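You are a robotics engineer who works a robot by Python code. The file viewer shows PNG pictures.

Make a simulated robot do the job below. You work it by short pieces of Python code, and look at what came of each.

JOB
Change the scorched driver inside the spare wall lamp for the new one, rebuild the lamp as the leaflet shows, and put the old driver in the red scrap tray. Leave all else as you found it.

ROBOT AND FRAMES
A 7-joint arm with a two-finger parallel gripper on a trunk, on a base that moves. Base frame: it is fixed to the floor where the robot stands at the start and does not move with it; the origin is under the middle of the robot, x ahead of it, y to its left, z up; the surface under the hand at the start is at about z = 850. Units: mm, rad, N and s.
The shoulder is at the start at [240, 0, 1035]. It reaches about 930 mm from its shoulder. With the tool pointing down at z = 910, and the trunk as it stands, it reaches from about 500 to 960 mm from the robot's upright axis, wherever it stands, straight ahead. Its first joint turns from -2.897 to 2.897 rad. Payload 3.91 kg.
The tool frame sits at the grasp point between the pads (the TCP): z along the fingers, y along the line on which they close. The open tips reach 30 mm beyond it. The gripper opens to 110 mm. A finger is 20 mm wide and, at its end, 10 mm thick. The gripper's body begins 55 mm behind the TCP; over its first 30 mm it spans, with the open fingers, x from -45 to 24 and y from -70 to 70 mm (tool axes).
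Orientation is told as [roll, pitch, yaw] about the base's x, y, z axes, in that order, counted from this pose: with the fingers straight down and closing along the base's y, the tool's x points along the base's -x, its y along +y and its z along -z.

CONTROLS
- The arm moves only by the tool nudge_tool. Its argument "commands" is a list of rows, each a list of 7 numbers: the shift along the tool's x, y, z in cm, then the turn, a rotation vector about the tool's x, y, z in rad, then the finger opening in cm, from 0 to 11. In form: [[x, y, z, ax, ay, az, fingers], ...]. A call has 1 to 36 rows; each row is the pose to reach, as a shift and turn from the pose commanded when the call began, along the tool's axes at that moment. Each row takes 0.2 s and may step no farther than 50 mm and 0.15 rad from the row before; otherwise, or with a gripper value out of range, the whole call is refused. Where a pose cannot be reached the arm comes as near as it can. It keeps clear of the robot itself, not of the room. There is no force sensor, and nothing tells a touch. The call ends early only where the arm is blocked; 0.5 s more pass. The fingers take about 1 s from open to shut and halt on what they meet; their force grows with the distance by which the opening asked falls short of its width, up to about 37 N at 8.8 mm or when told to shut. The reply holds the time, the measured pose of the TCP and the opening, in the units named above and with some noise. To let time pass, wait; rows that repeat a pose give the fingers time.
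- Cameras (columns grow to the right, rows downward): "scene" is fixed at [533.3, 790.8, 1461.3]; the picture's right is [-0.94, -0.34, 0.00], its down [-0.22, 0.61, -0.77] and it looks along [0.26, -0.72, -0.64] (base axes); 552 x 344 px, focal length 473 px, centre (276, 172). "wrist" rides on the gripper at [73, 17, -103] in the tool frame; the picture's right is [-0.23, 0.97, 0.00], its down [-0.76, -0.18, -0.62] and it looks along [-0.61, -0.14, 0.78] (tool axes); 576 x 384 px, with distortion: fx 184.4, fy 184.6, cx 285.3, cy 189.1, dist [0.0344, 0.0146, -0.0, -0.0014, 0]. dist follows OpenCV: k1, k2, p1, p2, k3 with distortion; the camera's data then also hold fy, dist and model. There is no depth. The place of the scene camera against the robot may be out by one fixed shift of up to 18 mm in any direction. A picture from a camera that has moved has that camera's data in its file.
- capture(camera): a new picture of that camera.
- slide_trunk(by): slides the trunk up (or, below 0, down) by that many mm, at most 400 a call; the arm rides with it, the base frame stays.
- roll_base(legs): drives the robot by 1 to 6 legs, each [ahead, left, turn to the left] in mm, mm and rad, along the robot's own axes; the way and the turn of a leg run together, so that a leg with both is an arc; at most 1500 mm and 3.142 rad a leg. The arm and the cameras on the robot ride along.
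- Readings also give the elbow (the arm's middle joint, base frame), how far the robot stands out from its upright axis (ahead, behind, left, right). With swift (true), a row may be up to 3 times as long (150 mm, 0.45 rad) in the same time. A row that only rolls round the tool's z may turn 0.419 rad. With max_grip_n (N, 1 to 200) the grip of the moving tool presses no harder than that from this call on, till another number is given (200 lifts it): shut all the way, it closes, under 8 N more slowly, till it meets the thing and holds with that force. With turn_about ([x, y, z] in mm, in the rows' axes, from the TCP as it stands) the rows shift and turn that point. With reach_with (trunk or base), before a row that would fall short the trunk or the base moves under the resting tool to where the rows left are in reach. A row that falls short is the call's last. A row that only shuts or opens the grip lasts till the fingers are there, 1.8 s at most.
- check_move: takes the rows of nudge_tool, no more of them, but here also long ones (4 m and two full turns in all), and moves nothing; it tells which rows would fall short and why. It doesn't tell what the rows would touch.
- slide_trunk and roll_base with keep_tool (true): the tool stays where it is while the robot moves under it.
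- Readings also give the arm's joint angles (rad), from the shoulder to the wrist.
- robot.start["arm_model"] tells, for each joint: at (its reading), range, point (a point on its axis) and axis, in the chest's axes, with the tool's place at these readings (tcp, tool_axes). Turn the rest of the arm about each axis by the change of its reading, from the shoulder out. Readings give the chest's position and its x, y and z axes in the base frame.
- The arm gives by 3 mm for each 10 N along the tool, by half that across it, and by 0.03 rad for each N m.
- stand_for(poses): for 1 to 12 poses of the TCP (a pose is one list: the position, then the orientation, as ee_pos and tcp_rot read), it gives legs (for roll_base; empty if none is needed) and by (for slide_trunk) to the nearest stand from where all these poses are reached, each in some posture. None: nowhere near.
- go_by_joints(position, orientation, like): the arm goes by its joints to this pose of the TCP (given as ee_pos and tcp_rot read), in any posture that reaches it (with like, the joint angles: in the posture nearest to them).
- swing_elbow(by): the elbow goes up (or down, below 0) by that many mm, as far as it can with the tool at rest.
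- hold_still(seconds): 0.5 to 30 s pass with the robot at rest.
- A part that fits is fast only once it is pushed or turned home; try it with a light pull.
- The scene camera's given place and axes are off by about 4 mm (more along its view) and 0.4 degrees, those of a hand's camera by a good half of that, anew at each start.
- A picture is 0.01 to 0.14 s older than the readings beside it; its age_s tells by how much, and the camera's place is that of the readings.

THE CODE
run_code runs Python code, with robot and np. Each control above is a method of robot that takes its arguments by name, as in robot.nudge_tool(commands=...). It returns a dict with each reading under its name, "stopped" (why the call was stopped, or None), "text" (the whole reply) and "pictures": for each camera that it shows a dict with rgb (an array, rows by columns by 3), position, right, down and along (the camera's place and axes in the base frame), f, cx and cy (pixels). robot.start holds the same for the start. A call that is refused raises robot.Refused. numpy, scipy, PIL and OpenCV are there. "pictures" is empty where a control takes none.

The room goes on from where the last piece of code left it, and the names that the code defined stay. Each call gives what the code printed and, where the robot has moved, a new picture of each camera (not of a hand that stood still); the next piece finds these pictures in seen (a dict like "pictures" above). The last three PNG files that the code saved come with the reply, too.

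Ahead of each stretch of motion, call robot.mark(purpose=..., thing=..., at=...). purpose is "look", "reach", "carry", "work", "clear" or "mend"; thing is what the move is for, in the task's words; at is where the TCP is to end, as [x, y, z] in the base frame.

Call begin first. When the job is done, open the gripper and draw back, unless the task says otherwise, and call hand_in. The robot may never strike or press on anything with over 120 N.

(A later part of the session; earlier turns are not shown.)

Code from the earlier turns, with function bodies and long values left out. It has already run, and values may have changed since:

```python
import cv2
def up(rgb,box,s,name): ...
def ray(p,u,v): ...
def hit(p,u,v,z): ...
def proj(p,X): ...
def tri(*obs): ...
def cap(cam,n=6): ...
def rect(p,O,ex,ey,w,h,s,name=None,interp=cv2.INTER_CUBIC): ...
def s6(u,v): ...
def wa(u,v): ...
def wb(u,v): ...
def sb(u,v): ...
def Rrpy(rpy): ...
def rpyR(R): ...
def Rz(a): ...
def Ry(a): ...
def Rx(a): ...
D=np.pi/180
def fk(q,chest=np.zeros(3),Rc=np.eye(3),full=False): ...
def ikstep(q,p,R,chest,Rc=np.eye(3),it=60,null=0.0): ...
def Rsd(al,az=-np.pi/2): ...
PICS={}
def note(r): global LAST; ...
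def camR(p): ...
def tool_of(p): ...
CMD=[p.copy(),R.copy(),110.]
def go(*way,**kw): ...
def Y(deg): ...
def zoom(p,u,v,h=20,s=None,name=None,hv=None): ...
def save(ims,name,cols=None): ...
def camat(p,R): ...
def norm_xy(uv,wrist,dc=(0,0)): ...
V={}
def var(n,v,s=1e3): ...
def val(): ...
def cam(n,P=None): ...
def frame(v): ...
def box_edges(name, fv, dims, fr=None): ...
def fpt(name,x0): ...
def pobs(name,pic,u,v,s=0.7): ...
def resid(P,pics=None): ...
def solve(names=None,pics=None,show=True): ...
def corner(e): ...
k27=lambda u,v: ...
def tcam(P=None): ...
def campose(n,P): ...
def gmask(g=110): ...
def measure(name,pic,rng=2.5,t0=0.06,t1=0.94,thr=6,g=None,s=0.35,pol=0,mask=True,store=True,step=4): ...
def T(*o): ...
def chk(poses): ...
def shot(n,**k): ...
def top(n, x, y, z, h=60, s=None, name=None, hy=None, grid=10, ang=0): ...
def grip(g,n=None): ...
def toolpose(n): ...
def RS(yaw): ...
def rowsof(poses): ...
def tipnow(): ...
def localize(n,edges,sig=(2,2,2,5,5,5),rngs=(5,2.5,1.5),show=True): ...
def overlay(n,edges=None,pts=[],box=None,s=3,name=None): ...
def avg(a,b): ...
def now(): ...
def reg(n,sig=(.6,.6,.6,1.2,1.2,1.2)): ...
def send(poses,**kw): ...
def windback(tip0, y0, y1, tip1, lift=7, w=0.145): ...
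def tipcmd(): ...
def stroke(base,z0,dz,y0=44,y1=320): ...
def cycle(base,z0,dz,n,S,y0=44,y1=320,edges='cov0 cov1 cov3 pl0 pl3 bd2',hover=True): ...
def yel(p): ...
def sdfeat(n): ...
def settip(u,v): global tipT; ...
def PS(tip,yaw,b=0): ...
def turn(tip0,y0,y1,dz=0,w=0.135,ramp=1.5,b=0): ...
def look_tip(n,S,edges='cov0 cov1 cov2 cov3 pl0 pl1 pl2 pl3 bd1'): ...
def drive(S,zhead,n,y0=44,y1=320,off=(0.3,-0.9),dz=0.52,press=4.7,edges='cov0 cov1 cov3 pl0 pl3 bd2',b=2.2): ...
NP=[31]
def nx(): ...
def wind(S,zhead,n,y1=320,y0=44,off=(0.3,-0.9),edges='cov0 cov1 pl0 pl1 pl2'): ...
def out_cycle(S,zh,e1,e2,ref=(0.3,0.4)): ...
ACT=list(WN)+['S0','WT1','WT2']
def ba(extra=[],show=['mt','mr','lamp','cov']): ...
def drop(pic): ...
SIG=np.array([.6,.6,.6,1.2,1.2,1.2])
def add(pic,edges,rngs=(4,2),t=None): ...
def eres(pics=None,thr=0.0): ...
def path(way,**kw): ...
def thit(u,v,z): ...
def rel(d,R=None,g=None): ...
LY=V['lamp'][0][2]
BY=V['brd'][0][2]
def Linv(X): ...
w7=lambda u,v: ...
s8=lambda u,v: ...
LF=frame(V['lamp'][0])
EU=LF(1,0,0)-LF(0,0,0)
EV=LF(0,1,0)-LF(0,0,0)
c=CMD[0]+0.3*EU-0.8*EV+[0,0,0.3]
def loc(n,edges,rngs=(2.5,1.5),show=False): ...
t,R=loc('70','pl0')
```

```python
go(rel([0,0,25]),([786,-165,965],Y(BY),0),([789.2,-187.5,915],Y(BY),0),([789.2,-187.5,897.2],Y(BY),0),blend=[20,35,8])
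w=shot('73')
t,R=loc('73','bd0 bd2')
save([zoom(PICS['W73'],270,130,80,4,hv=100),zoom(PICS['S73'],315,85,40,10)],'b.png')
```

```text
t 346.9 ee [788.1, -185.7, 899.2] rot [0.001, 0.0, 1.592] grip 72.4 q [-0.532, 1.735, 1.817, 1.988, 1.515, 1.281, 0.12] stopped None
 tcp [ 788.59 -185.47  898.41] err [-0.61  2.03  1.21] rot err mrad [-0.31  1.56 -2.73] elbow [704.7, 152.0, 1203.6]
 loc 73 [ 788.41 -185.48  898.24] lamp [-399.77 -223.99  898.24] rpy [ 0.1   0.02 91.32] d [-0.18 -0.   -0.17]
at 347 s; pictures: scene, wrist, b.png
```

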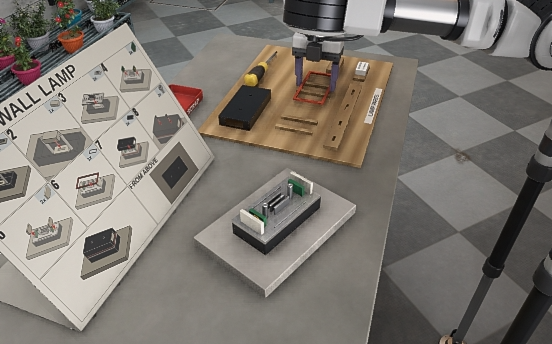

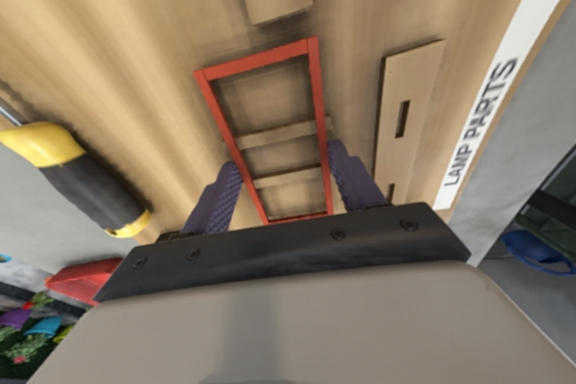

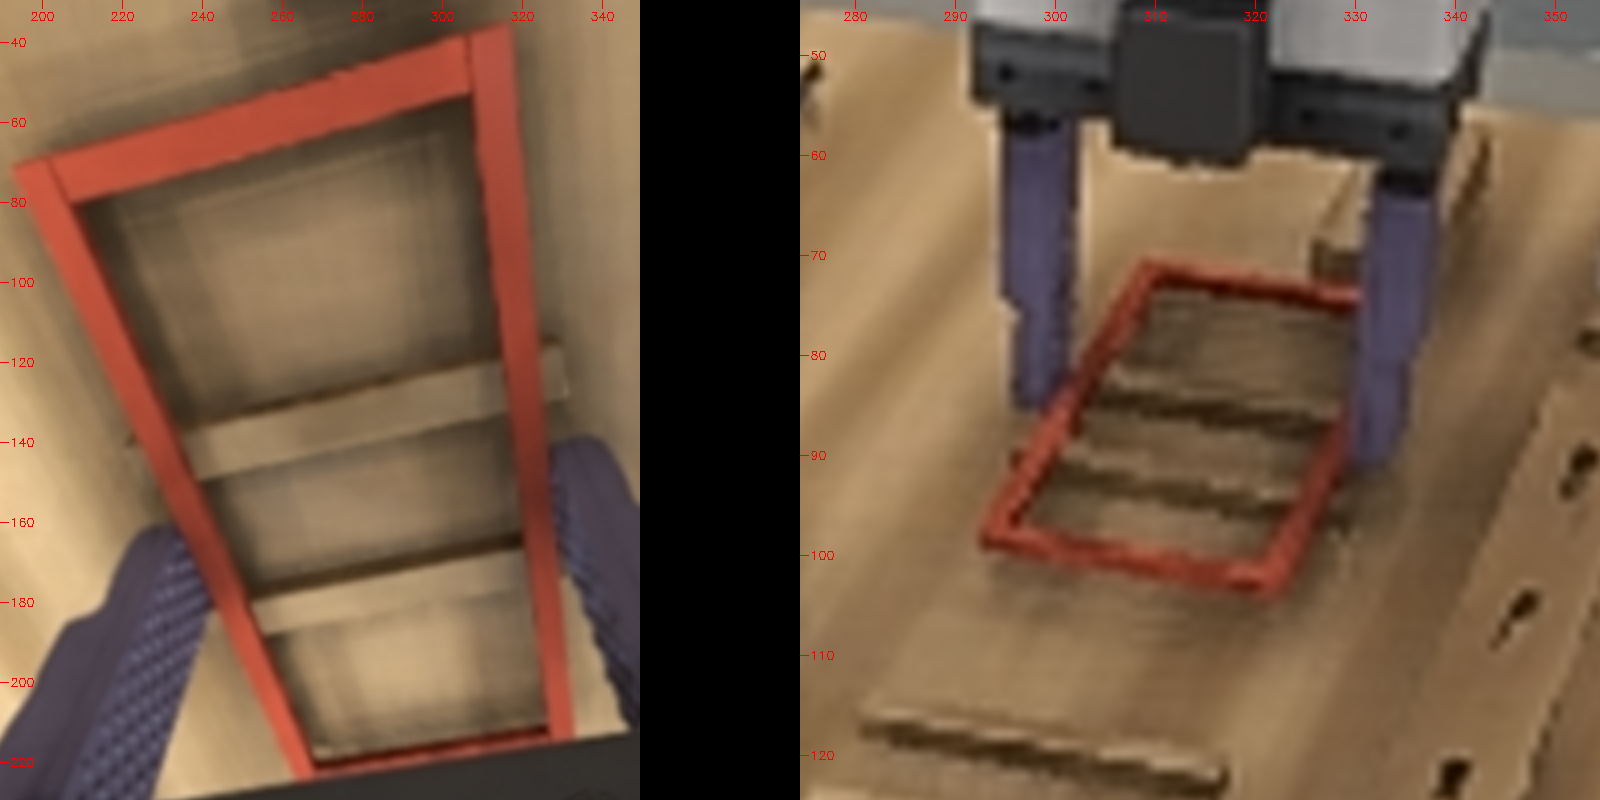

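```python
GASP=(CMD[0].copy(),CMD[1].copy(),t,R)
robot.mark(purpose='clear',thing='gasket',at=[789,-187,950])
grip(86)
w=shot('74',scene=False)
robot.mark(purpose='reach',thing='first lens',at=[float(x) for x in LF(-61.6,0.4,939)])
go(rel([0,0,70]),(LF(-85,-10,1005),Y(LY),60),(LF(-61.6,0.4,968),Y(LY),60),blend=[35,20])
w=shot('75')
t,R=loc('75','pl0 pl3')
save([zoom(PICS['W73'],270,130,80,4,hv=100),zoom(PICS['W74'],270,130,80,4,hv=100)],'b.png')
zoom(PICS['W75'],282,150,64,10,'a.png',64)
```

```text
t 347.8 ee [788.4, -184.5, 897.6] rot [-0.001, 0.002, 1.592] grip 86.4 q [-0.534, 1.735, 1.819, 1.99, 1.518, 1.279, 0.12] stopped None
 tcp [ 788.74 -185.    897.28] err [-0.46  2.5   0.08] rot err mrad [-1.89 -0.31 -3.58] elbow [705.7, 153.1, 1203.4]
t 351.5 ee [697.4, 212.7, 968.1] rot [0.0, 0.004, 1.207] grip 59.6 q [-1.7, 1.742, 1.602, 2.218, 1.45, 1.443, 1.426] stopped None
 tcp [697.99 212.15 967.56] err [-2.2   1.49 -0.44] rot err mrad [-3.09  2.29  2.63] elbow [368.5, 357.4, 1215.0]
 loc 75 [698.63 212.59 967.82] lamp [-60.36   2.55 967.82] rpy [ 0.05  0.2  69.14] d [0.64 0.44 0.27]
at 352 s; pictures: scene, wrist, b.png, a.png
```

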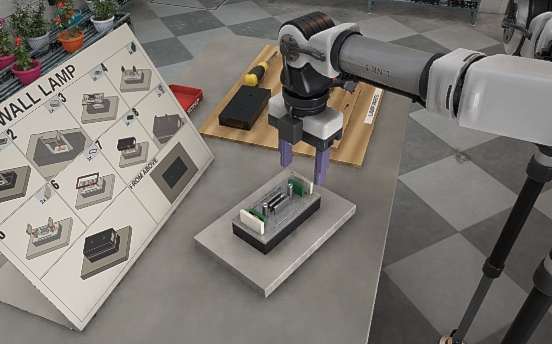

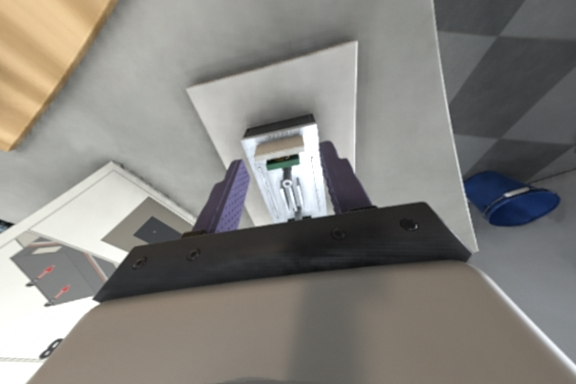

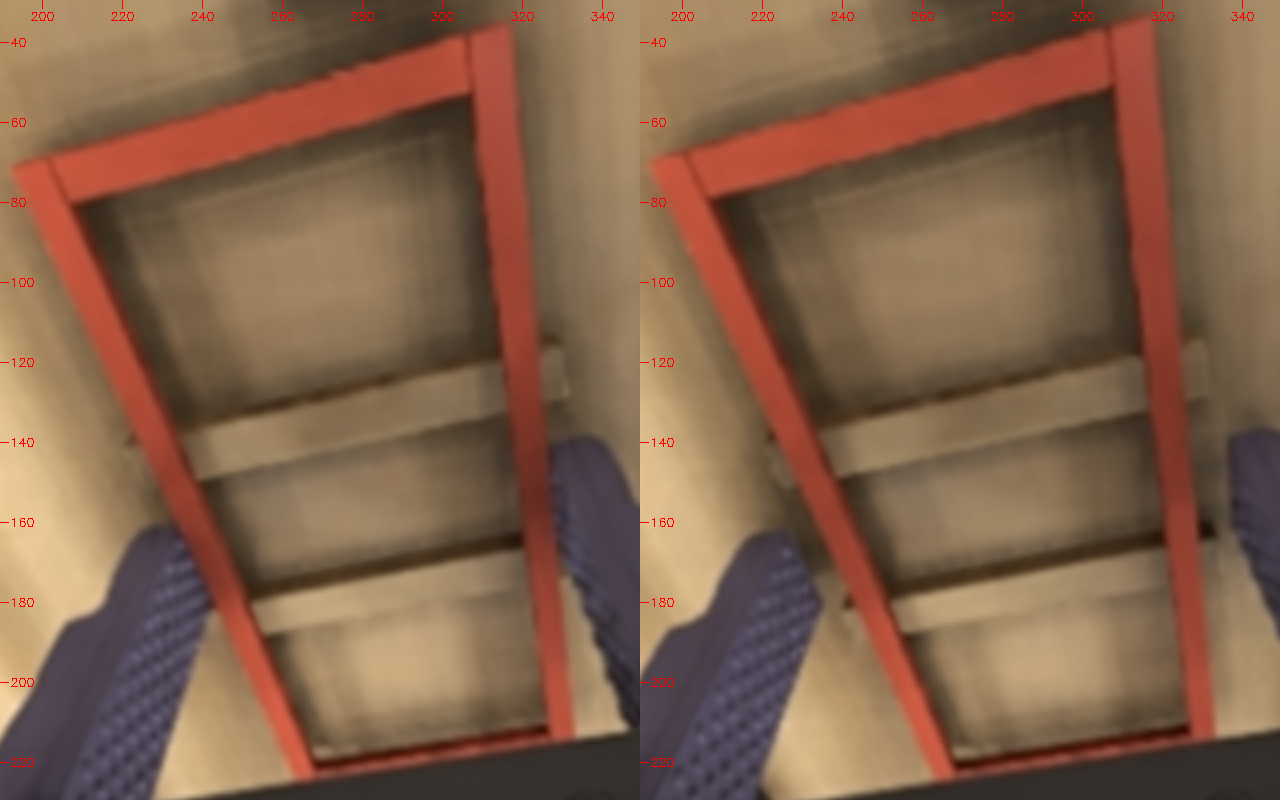

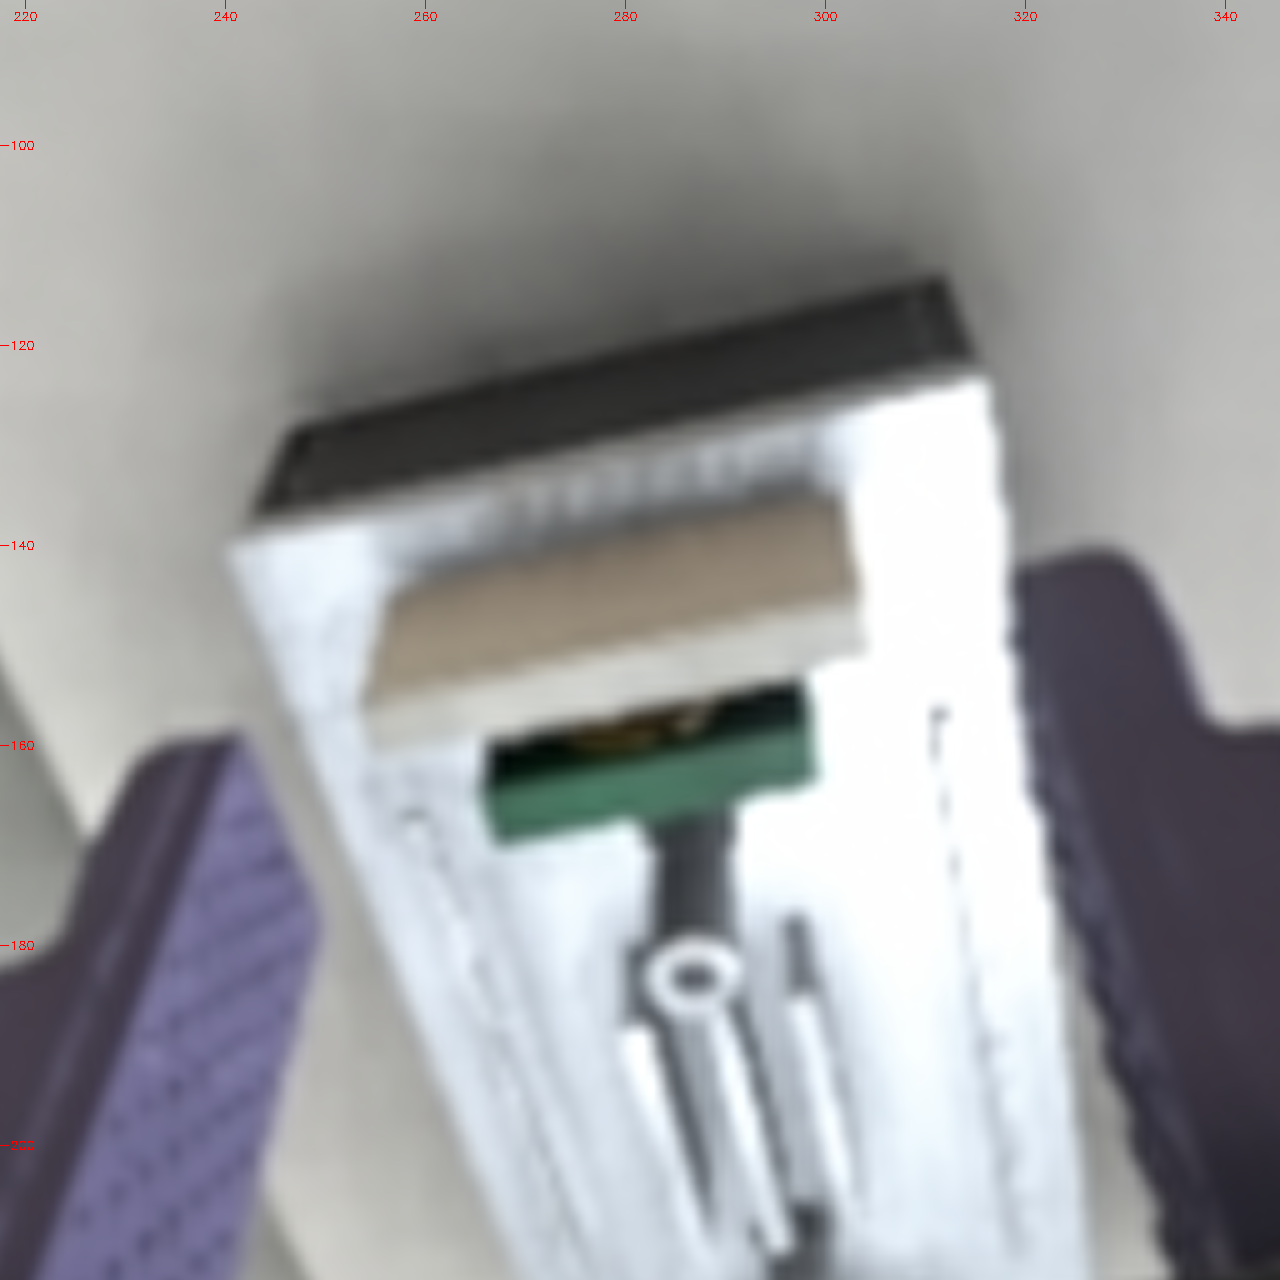

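```python
pobs('pA','W75',286.8,183.2,.3);pobs('pl0','W75',186.3,89.3,1.0)
add('W75','pl0 pl3',(1.5,));solve(['dW75'],['W75'])
w45=lambda u,v:('W69',130+u/4.5-.5,v/4.5-.5)
for a,b in [((254.0,156.2),w45(349,397)),((255.3,161.0),w45(375,447)),((304.0,150.8),w45(737,345)),((303.7,145.6),w45(733,292)),((265.7,164.8),w45(466,490)),((267.2,170.2),w45(483,539)),((299.2,163.4),w45(710,484)),((298.7,158.1),w45(707,431))]:
    X,e=T(('W75',*a),b);print(Linv(X),e)
for uv in[(240.0,140.3),(316.7,123.7)]: print(Linv(hit(cam('W75'),*uv,902)))
for uv in[(256.3,145.5),(301.5,134.8)]: print(Linv(hit(cam('W75'),*uv,902)))
print(Linv(toolpose('W75')[0]),Linv(CMD[0]))
```

```text
W75 [('pl0', (19, -0.06, 0.09)), ('pl3', (40, 0.03, 0.16))]
dW75 [ 0.49  0.45  0.21 -0.02 -0.63 -0.11] +- [0.26 0.17 0.43 1.17 1.15 1.09]
rms 0.4255654506510066
[-64.26 -21.36 927.24] [0.26 0.26]
[-58.58 -22.13 925.15] [0.03 0.03]
[-59.47  22.04 926.38] [0.29 0.29]
[-64.19  22.56 926.35] [0.29 0.29]
[-51.07 -14.81 921.88] [0.28 0.28]
[-44.76 -15.28 921.3 ] [0.27 0.27]
[-44.61  15.63 920.19] [0.31 0.31]
[-50.95  16.45 921.58] [0.53 0.53]
[-71.14 -36.28 902.  ]
[-70.71  37.05 902.  ]
[-62.71 -22.82 902.  ]
[-63.62  21.96 902.  ]
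[-60.4    2.69 967.77] [-61.6   0.4 968. ]
at 352 s; pictures: none, as the robot has not moved
```

```python
def ring(n,X,r=3.3,z=None):
    # centre of a bright ring (post top) near X, by correlation in a top view
    c=cam(n);s=8;h=9
    im=rect(c,np.array(X)+[h,h,0],(0,-1,0),(-1,0,0),2*h,2*h,s).astype(np.float32).mean(2)
    yy,xx=np.mgrid[-6*s:6*s+1,-6*s:6*s+1];rr=np.hypot(xx,yy)/s
    k=np.exp(-((rr-r)/0.8)**2);k=(k/k.sum()-(rr<1.7)/(rr<1.7).sum()).astype(np.float32)
    m=cv2.matchTemplate(im,k,cv2.TM_CCORR);j=np.unravel_index(np.argmax(m),m.shape)
    P=np.array(X)+[h-(j[0]+6*s)/s,h-(j[1]+6*s)/s,0];return proj(c,P)[0],m.max(),P-X
def loc(n,edges,posts='',rngs=(2.5,1.5),show=False):
    if posts:
        V['dW'+n][2][:]=SIG
        for pn in posts:
            uv,q,d=ring('W'+n,V['p_p'+pn][0])
            if q>25 and np.abs(d).max()<2.9 and not gmask(PICS['W'+n]['g'])[int(uv[1]),int(uv[0])]: pobs('p'+pn,'W'+n,*uv,.3)
            else: print('post',pn,'not used',q,d)
    t,R=localize('W'+n,edges.split(),sig=SIG,rngs=rngs,show=show);print(' loc',n,t,'lamp',Linv(t),'rpy',rpyR(R)/D,'d',V['dW'+n][0][:3],'rms',np.sqrt(np.mean(resid(val(),['W'+n])**2)).round(2));return t,R
print(ring('W75',V['p_pA'][0]),ring('W69',V['p_pA'][0]),ring('W69',V['p_pB'][0]))
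d=-0.8*EU-1.5*EV
go(rel(d+[0,0,-10]),rel(d+[0,0,-29]),v=12,blend=2)
w=shot('76')
t,R=loc('76','pl0 pl3','A')
if abs(Linv(t)[1]-0.3)<1.2:
    grip(0,14);w=shot('77');t,R=loc('77','pl0 pl3','A');LAG=(CMD[0].copy(),CMD[1].copy(),t,R)
    save([zoom(PICS[n],282,160,45,8) for n in('W76','W77')],'a.png')
```

```text
(array([287.03, 183.35]), np.float32(89.29379), array([0.5, 0.5, 0. ])) (array([267.57, 140.44]), np.float32(94.13118), array([0.25, 0.  , 0.  ])) (array([289.13, 211.17]), np.float32(87.82548), array([0.12, 0.25, 0.  ]))
t 353.0 ee [701.3, 211.0, 938.7] rot [0.0, 0.002, 1.207] grip 59.6 q [-1.681, 1.709, 1.672, 2.217, 1.517, 1.408, 1.412] stopped None
 tcp [701.24 210.83 938.59] err [-0.06  1.46 -0.41] rot err mrad [-2.31  0.98  2.58] elbow [375.0, 358.7, 1199.8]
 loc 76 [701.17 210.95 938.42] lamp [-60.98  -0.42 938.42] rpy [-0.02  0.14 69.14] d [-0.07  0.12 -0.17] rms 0.28
t 355.0 ee [701.3, 211.0, 938.6] rot [0.0, 0.002, 1.207] grip 45.4 q [-1.681, 1.709, 1.672, 2.217, 1.518, 1.408, 1.412] stopped None
 tcp [701.25 210.83 938.49] err [-0.05  1.45 -0.51] rot err mrad [-2.36  0.88  2.6 ] elbow [375.0, 358.7, 1199.8]
 loc 77 [701.09 210.94 938.31] lamp [-61.02  -0.34 938.31] rpy [-0.02  0.14 69.14] d [-0.16  0.11 -0.18] rms 0.29
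at 355 s; pictures: scene, wrist, a.png
```

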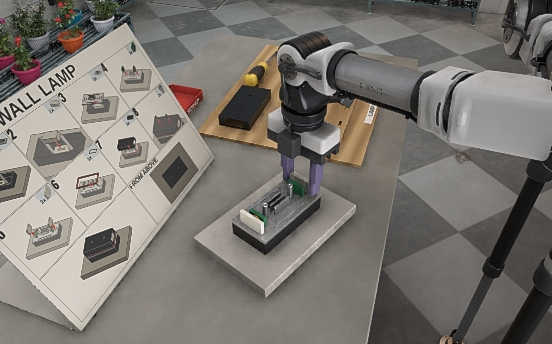

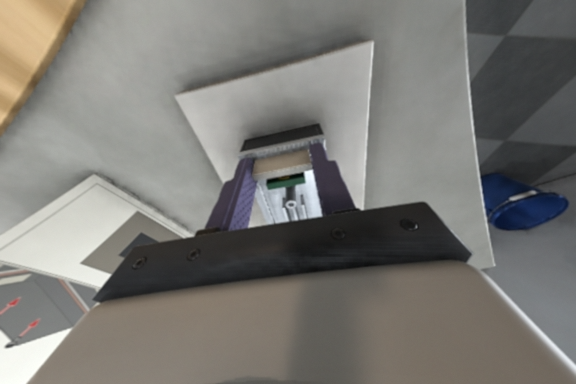

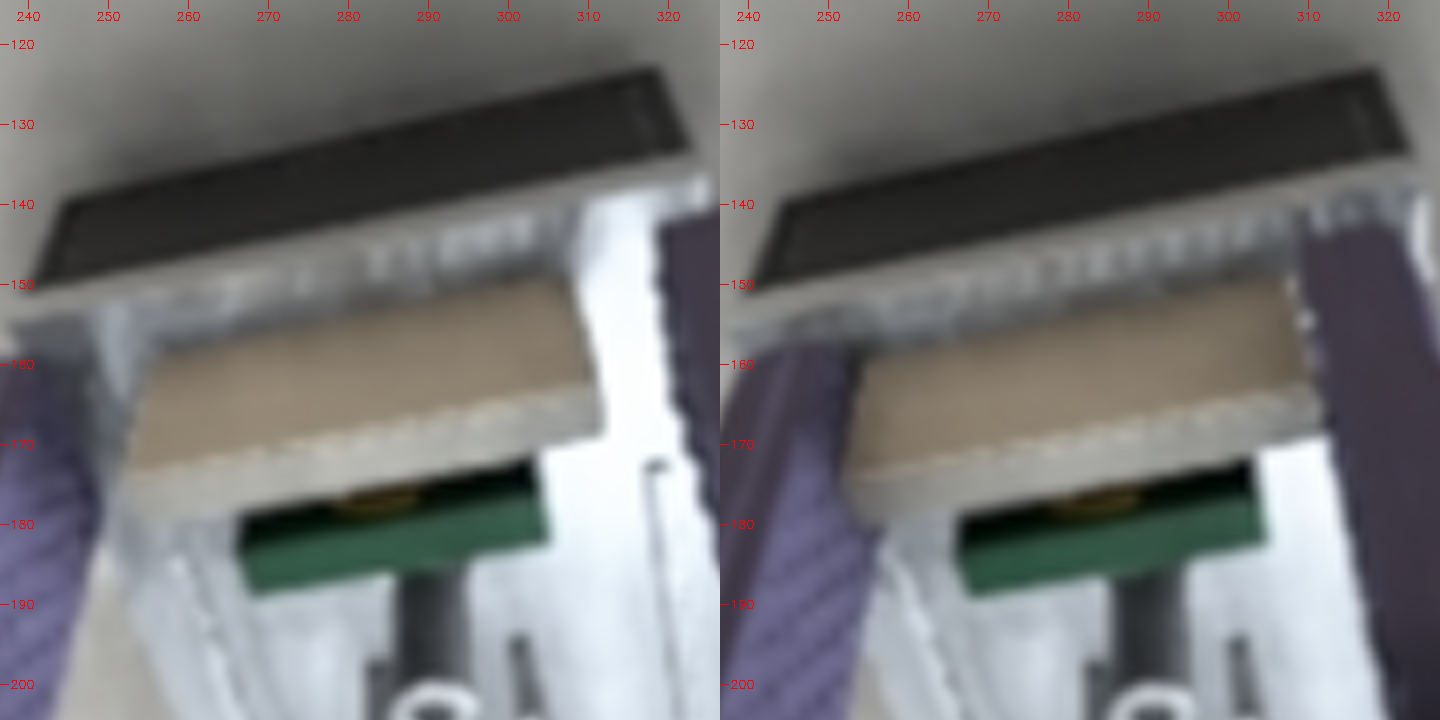

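```python
robot.mark(purpose='carry',thing='first lens to the slot rack',at=[700,-201,903])
go(rel([0,0,22]),v=4)
w=shot('78')
t,R=loc('78','pl0 pl3','A')
save([zoom(PICS[n],282,155,45,8) for n in('W77','W78')]+[zoom(PICS[n],295,185,30,12) for n in('S77','S78')],'a.png',2)
```

```text
t 356.8 ee [700.2, 210.3, 960.4] rot [0.0, 0.002, 1.207] grip 45.4 q [-1.689, 1.737, 1.62, 2.218, 1.466, 1.433, 1.419] stopped None
 tcp [700.64 210.67 960.62] err [-0.66  1.29 -0.38] rot err mrad [-1.13  0.78  2.94] elbow [372.4, 357.6, 1212.8]
 loc 78 [700.75 210.73 960.53] lamp [-61.34  -0.1  960.53] rpy [-0.    0.07 69.16] d [ 0.11  0.06 -0.09] rms 0.29
at 357 s; pictures: scene, wrist, a.png
```

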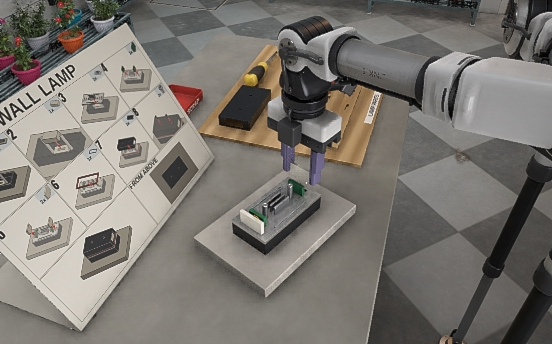

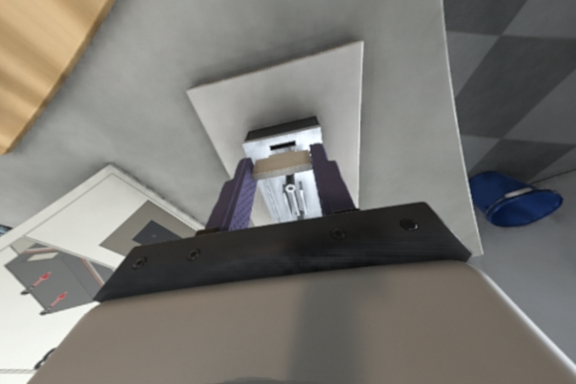

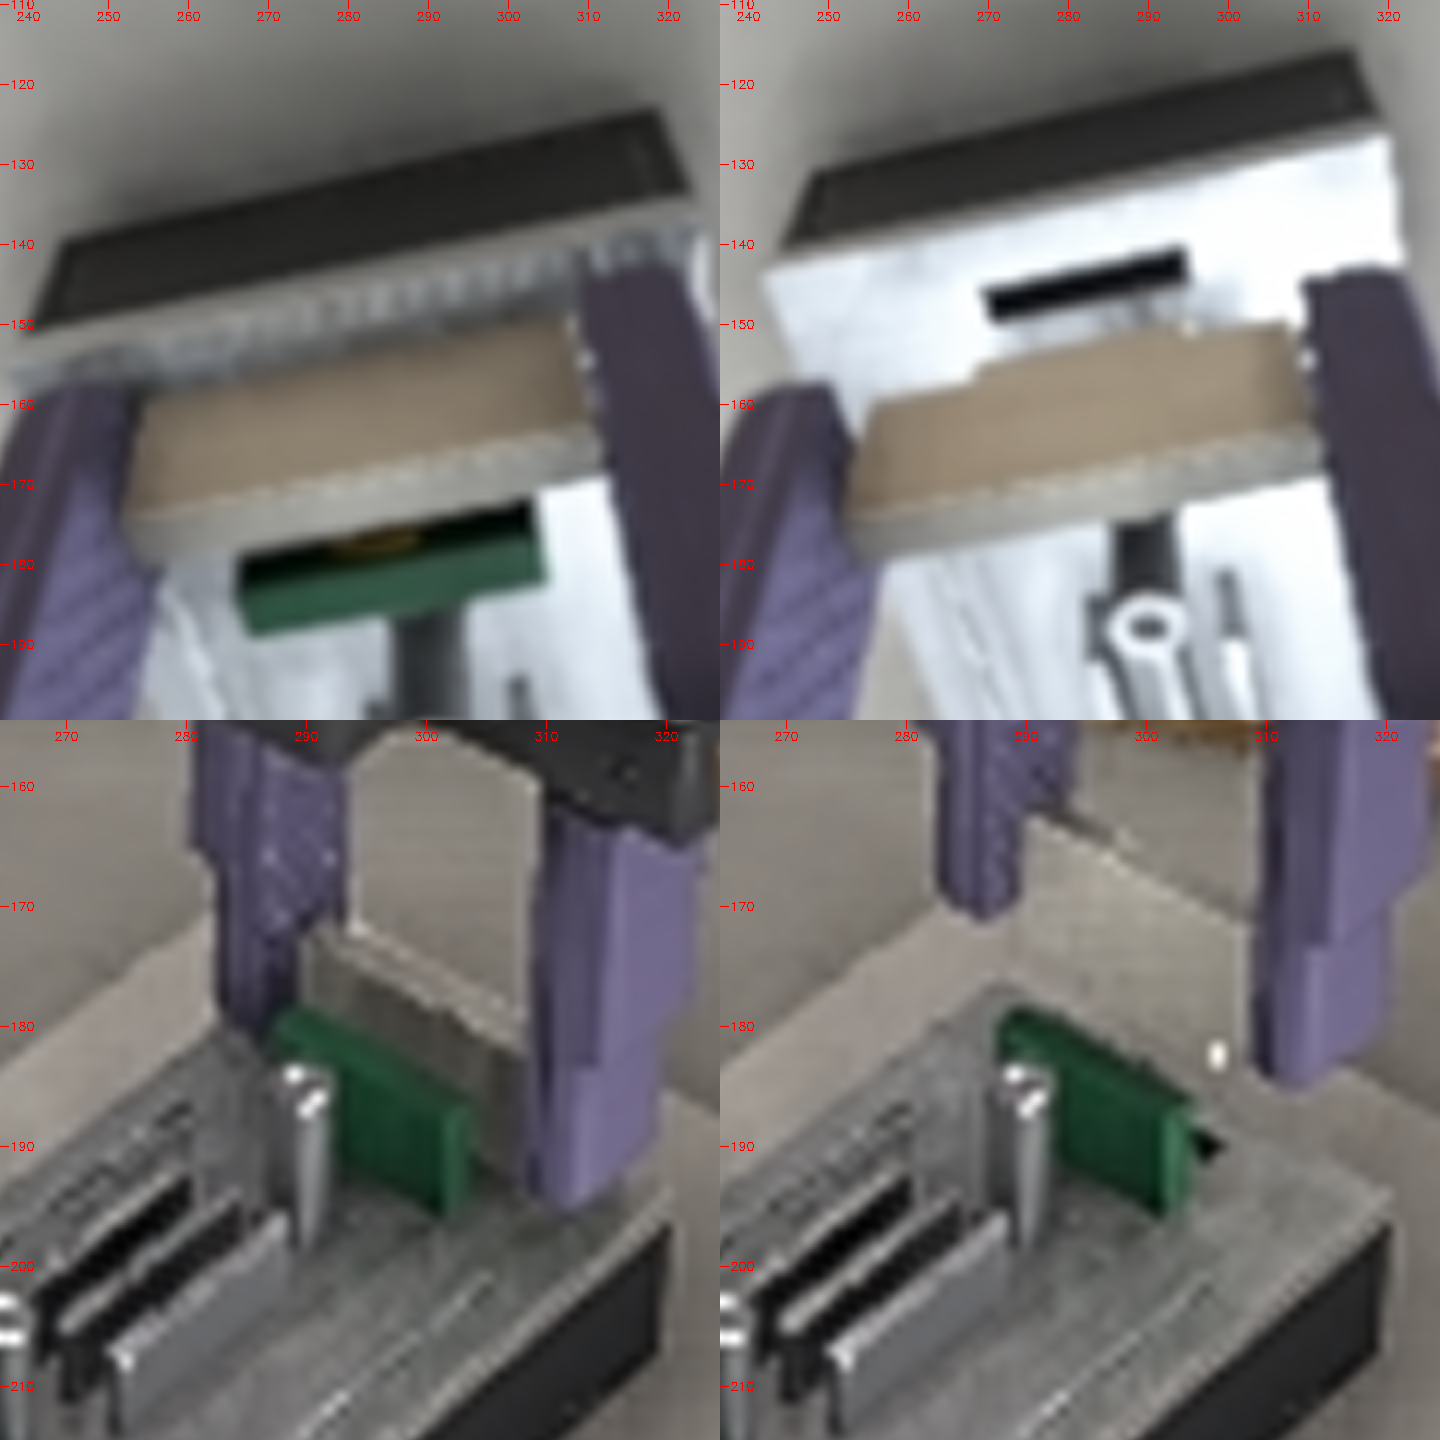

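```python
for uv in[(269.3,145.6),(270.3,150.0),(294.8,140.0),(295.1,144.7)]: print(Linv(hit(cam('W78'),*uv,902)))
def txhit(u,v,x):
    o,d=ray(tcam(),u,v);return o+d*(x-o[0])/d[0]
print([txhit(*uv,3.2) for uv in[(268.3,155.0),(294.6,149.3),(255.5,159.8),(307.5,149.5),(252.2,174.2),(311.2,162.4)]])
def Binv(X):
    v=V['brd'][0];a=v[2]*D;d=np.array(X)[:2]-v[:2];return np.array([d[0]*np.cos(a)+d[1]*np.sin(a),-d[0]*np.sin(a)+d[1]*np.cos(a),X[2]])
su=[Binv(V['p_sl%d'%i][0]) for i in(1,2,3,4)];print(su)
var('slu',[s[0] for s in su]);var('slv',[su[0][1],866]);var('sld',[8.6,12.6,2.7])
for i in range(4):
    box_edges('s%d_'%(i+1),'brd',lambda P,i=i:(P['slu'][i]-P['sld'][i//2],P['slu'][i]+P['sld'][i//2],P['slv'][0]-P['sld'][2],P['slv'][0]+P['sld'][2],P['slv'][1]))
SE=lambda i:['s%d_%d'%(i,k) for k in range(4)]
add('W73','bd0 bd2',(2,))
for it in range(2):
  for pic,ids in(('W5',(2,3,4)),('W2',(1,2,3)),('W73',(4,)),('W1',(1,2,3,4))):
    for i in ids:
        for e in SE(i): measure(e,pic,rng=1.6,t0=.25,t1=.75,step=1,thr=8)
  ba(show=['slu','slv','sld','brd','bd','dW73'] if it else False)
print(eres(thr=0.35))
save([overlay('W73',SE(4)+SE(3),[],(370,80,430,150),8),overlay('W5',SE(4)+SE(3),[],(455,70,515,180),6)],'a.png')
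```

```text
[-63.82 -11.89 902.  ]
[-59.3 -12.2 902. ]
[-63.97  12.37 902.  ]
[-59.4   11.77 902.  ]
[array([  3.2 , -11.05,  38.66]), array([ 3.2 , 11.66, 39.03]), array([  3.2 , -21.91,  34.8 ]), array([ 3.2 , 22.01, 34.02]), array([  3.2 , -21.65,  13.25]), array([ 3.2 , 22.77, 13.57])]
[array([169.76, 110.1 , 866.38]), array([109.24, 109.98, 866.08]), array([ 39.31, 109.86, 866.41]), array([-30.5 , 109.62, 866.42])]
W73 [('bd0', (17, -0.02, 0.79)), ('bd2', (61, 0.02, 0.31))]
brd [ 808.47 -166.39   91.47] +- [0.25 0.35 0.05]
bd [229.59 179.54 858.08] +- [0.29 0.27 0.46]
dW73 [-0.16 -0.15 -0.2  -0.27  0.28  0.21] +- [0.29 0.39 0.3  1.11 0.92 1.12]
slu [169.82 109.69  39.78 -29.93] +- [0.39 0.39 0.38 0.38]
slv [109.92 866.61] +- [0.23 0.47]
sld [ 8.63 12.64  2.77] +- [0.1  0.07 0.04]
rms 0.24503864978041517
[('cov2', 'W0', 0.01, 0.39), ('pl0', 'W14', 0.03, 0.38), ('gs3', 'W69', 0.03, 0.48), ('bd0', 'W73', 0.18, 0.69)]
at 357 s; pictures: a.png
```

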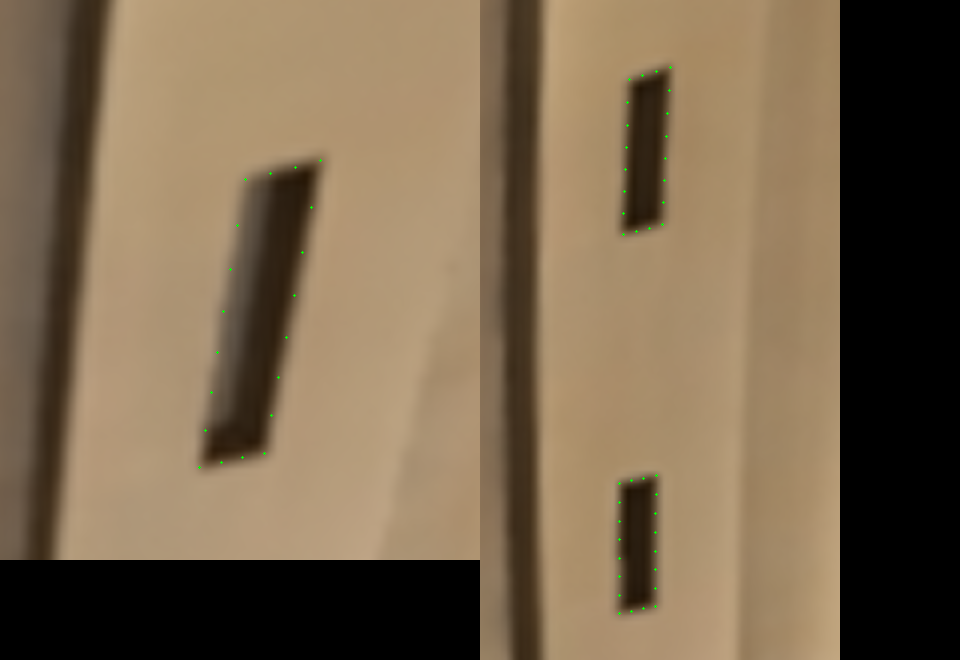

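```python
BF=frame(V['brd'][0]);BY=V['brd'][0][2]
def slot(i): return BF(V['slu'][0][i-1],V['slv'][0][0],V['slv'][0][1])
RB=Y(BY-90)
def seat(P,R,inhand): return np.array(P)-R@np.array(inhand,float)
LA_IN=[0.7,0,36.3]
tg=seat(slot(4),RB,LA_IN);print(tg)
go(rel([0,0,25]),(tg+[0,25,70],RB,0),(tg+[0,-0.5,17],RB,0),blend=[20,30])
w=shot('79')
t,R=loc('79','bd2 '+' '.join(SE(3)+SE(4)[1:]));print(tg-t)
overlay('W79',['bd2','bd3','bd1']+SE(4)+SE(3)+SE(2),[],(150,0,500,230),4,'a.png')
```

```text
[ 700.06 -199.11  902.91]
t 359.8 ee [700.2, -198.4, 917.6] rot [0.0, 0.0, 0.031] grip 45.4 q [-0.546, 1.698, 1.724, 2.239, 1.566, 1.37, 1.429] stopped None
 tcp [ 699.39 -199.2   918.47] err [-0.66  0.41 -1.45] rot err mrad [-0.81  0.6   5.35] elbow [704.7, 152.5, 1195.0]
 loc 79 [ 699.35 -198.78  918.81] lamp [-444.09 -145.56  918.81] rpy [-0.03  0.04  1.71] d [-0.04  0.42  0.34] rms 0.3
[  0.71  -0.33 -15.89]
at 360 s; pictures: scene, wrist, a.png
```

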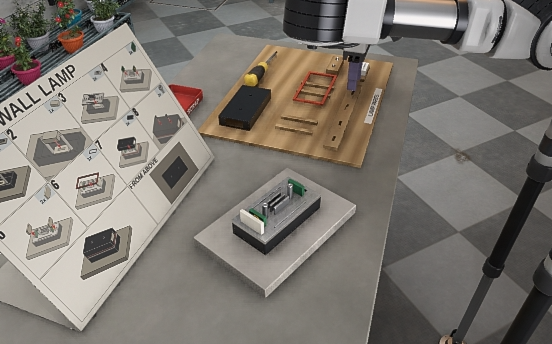

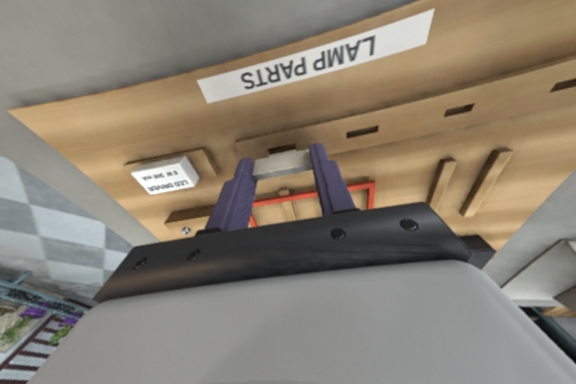

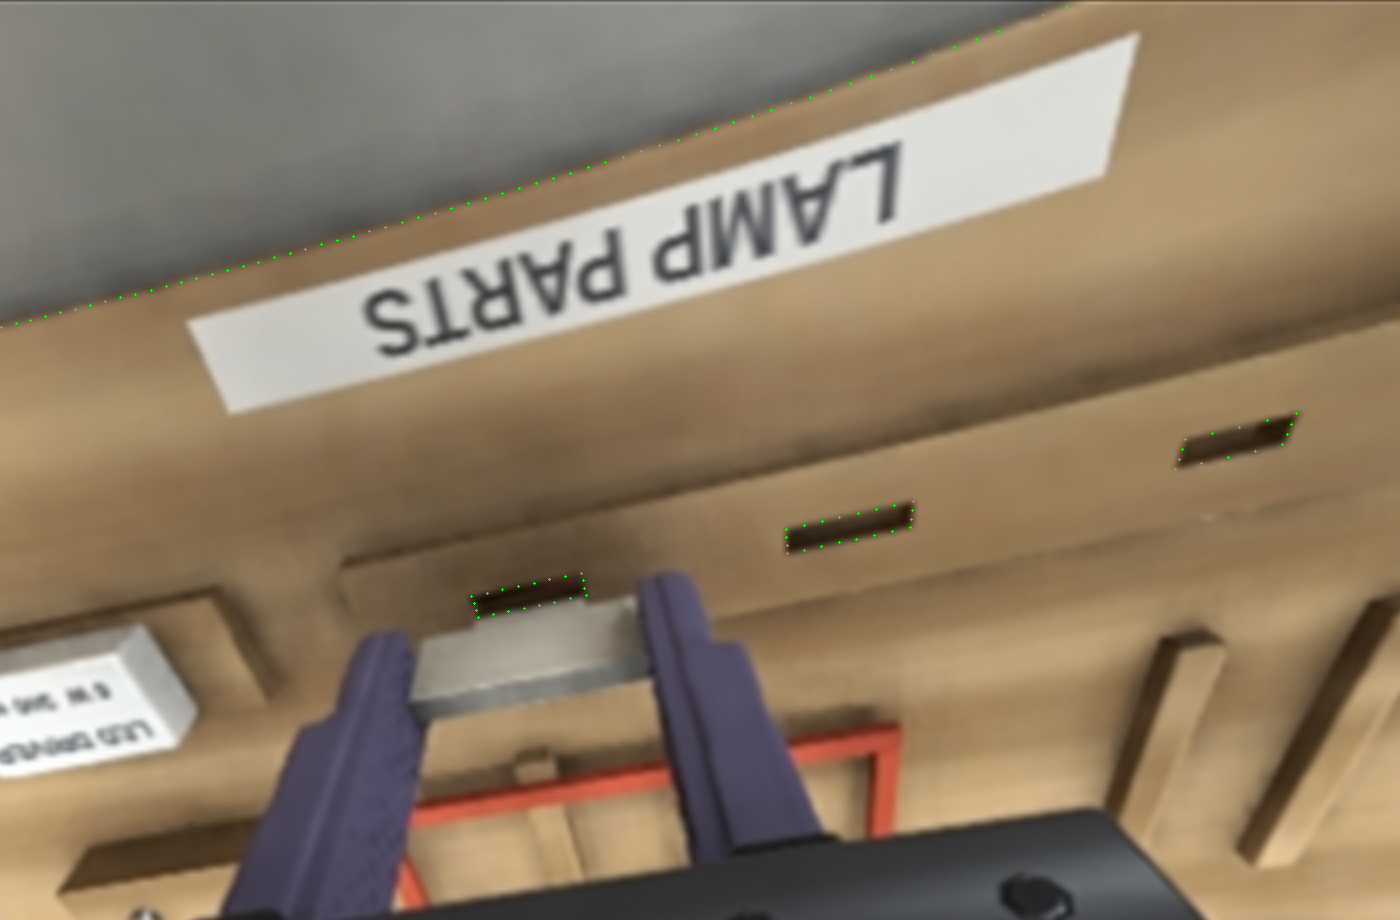

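```python
RE=lambda ids:'bd2 '+' '.join(sum([SE(i) for i in ids],[]))
def refine(tg,edges,h,posts='',tol=0.55,gain=0.65,tries=3,v=5,axes=None):
    """go to height h over tg, correcting from the last located pose; returns the located pose"""
    global TL
    for k in range(tries):
        e=tg+[0,0,h]-TL[0]
        d=np.r_[np.where(np.abs(e[:2])>0.25,e[:2]*gain,0),e[2]]
        if k>0 and abs(e[2])<1: d[2]=0
        if d[2]<-4: go(rel([d[0],d[1],d[2]*0.4]),rel(d),v=v,blend=1)
        else: go(rel(d),v=v)
        n=nx();shot(n);TL=loc(n,edges,posts);e=tg+[0,0,h]-TL[0];print('  left',e)
        if np.abs(e[:2]).max()<tol: return True
    return False
NP[0]=80;TL=(t,R)
ok=refine(tg,RE([2,3]),6.5)
if ok:
    go(rel([0,0,tg[2]-TL[0][2]-0.3]),v=3);n=nx();shot(n);TL=loc(n,RE([2,3]));print(tg-TL[0])
save([zoom(PICS['W%d'%k],282,160,40,8) for k in range(79,NP[0])],'a.png',2)
```

```text
t 360.8 ee [699.1, -198.8, 912.2] rot [-0.001, 0.0, 0.031] grip 45.4 q [-0.545, 1.688, 1.744, 2.236, 1.585, 1.361, 1.431] stopped None
 tcp [ 700.12 -198.51  910.78] err [-0.4   1.31  0.26] rot err mrad [-0.92 -0.37  3.96] elbow [703.4, 156.4, 1189.3]
 loc 80 [ 700.3  -198.28  911.01] lamp [-443.29 -146.27  911.01] rpy [-0.06 -0.02  1.68] d [0.18 0.23 0.23] rms 0.19
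  left [-0.24 -0.83 -1.6 ]
t 361.4 ee [700.0, -199.1, 909.6] rot [0.0, 0.0, 0.031] grip 45.4 q [-0.541, 1.686, 1.747, 2.234, 1.587, 1.361, 1.428] stopped None
 tcp [ 699.83 -199.42  909.34] err [-0.68  0.94  0.42] rot err mrad [-0.24  0.14  4.98] elbow [704.7, 154.7, 1187.0]
 loc 81 [ 699.87 -199.58  909.62] lamp [-444.65 -146.34  909.62] rpy [-0.02  0.01  1.68] d [ 0.03 -0.16  0.27] rms 0.26
  left [ 0.19  0.47 -0.2 ]
t 362.7 ee [699.9, -199.7, 904.0] rot [0.0, 0.002, 0.031] grip 45.4 q [-0.536, 1.679, 1.761, 2.229, 1.599, 1.354, 1.426] stopped None
 tcp [ 700.34 -199.25  903.52] err [-0.18  1.11  1.6 ] rot err mrad [0.22 2.01 4.59] elbow [705.6, 153.0, 1187.1]
 loc 82 [ 700.07 -199.9   903.7 ] lamp [-444.88 -146.64  903.7 ] rpy [-0.02  0.12  1.67] d [-0.27 -0.66  0.18] rms 0.26
[-0.01  0.79 -0.79]
at 363 s; pictures: scene, wrist, a.png
```

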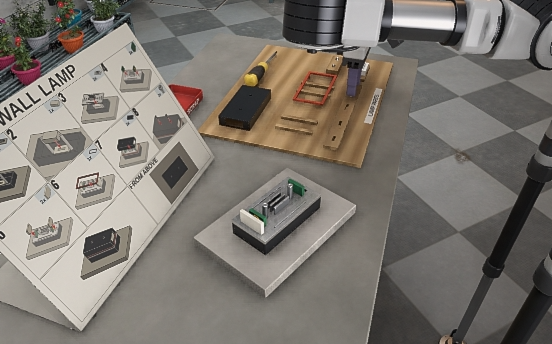

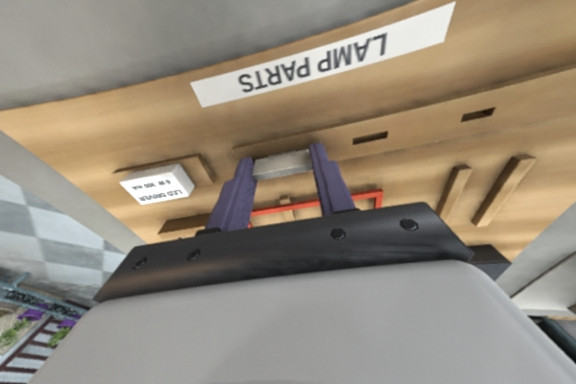

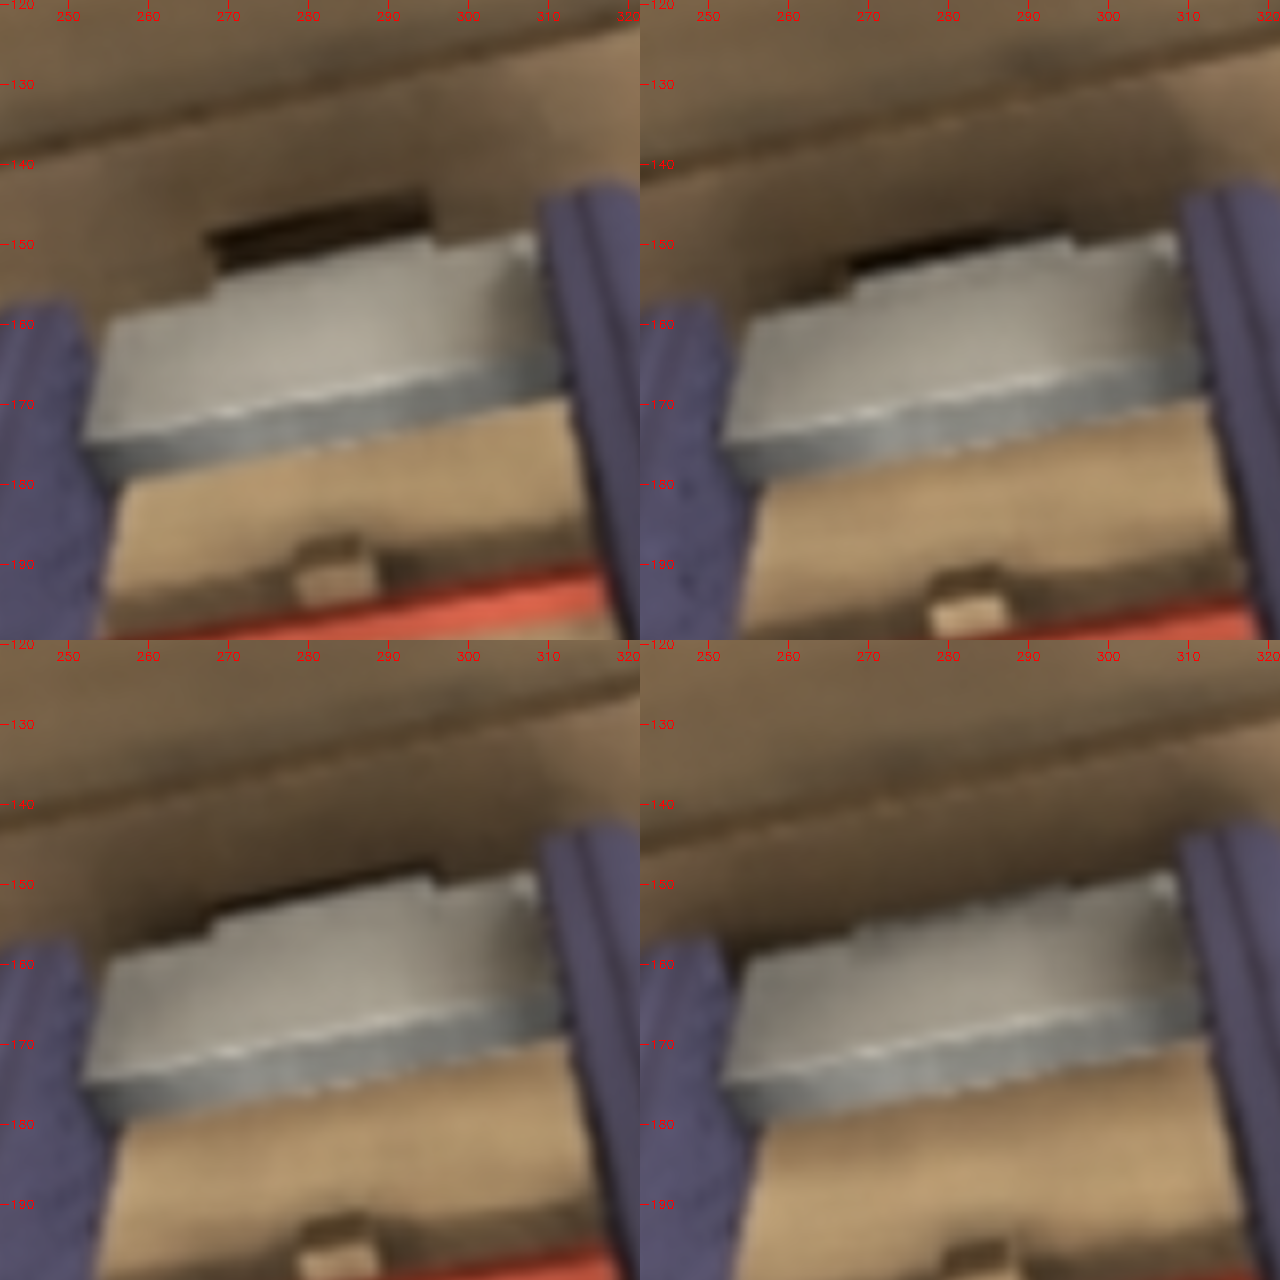

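```python
go(rel([0,0.2,-2.0]),v=2);n=nx();shot(n);TL=loc(n,RE([2,3]));print(tg-TL[0])
save([zoom(PICS['W%d'%k],282,160,40,8) for k in (82,83)]+[zoom(PICS['W77'],282,160,40,8),zoom(PICS['S83'],352,88,20,16)],'a.png',2)
```

```text
t 363.4 ee [699.8, -199.7, 904.0] rot [-0.001, 0.0, 0.029] grip 45.4 q [-0.536, 1.679, 1.761, 2.229, 1.6, 1.353, 1.428] stopped None
 tcp [ 700.28 -199.21  903.51] err [-0.23  0.96  3.59] rot err mrad [-0.59  0.53  3.27] elbow [705.6, 153.0, 1187.1]
 loc 83 [ 699.99 -199.96  903.75] lamp [-444.96 -146.58  903.75] rpy [-0.06  0.04  1.61] d [-0.3  -0.75  0.24] rms 0.21
[ 0.07  0.85 -0.83]
at 363 s; pictures: scene, wrist, a.png
```

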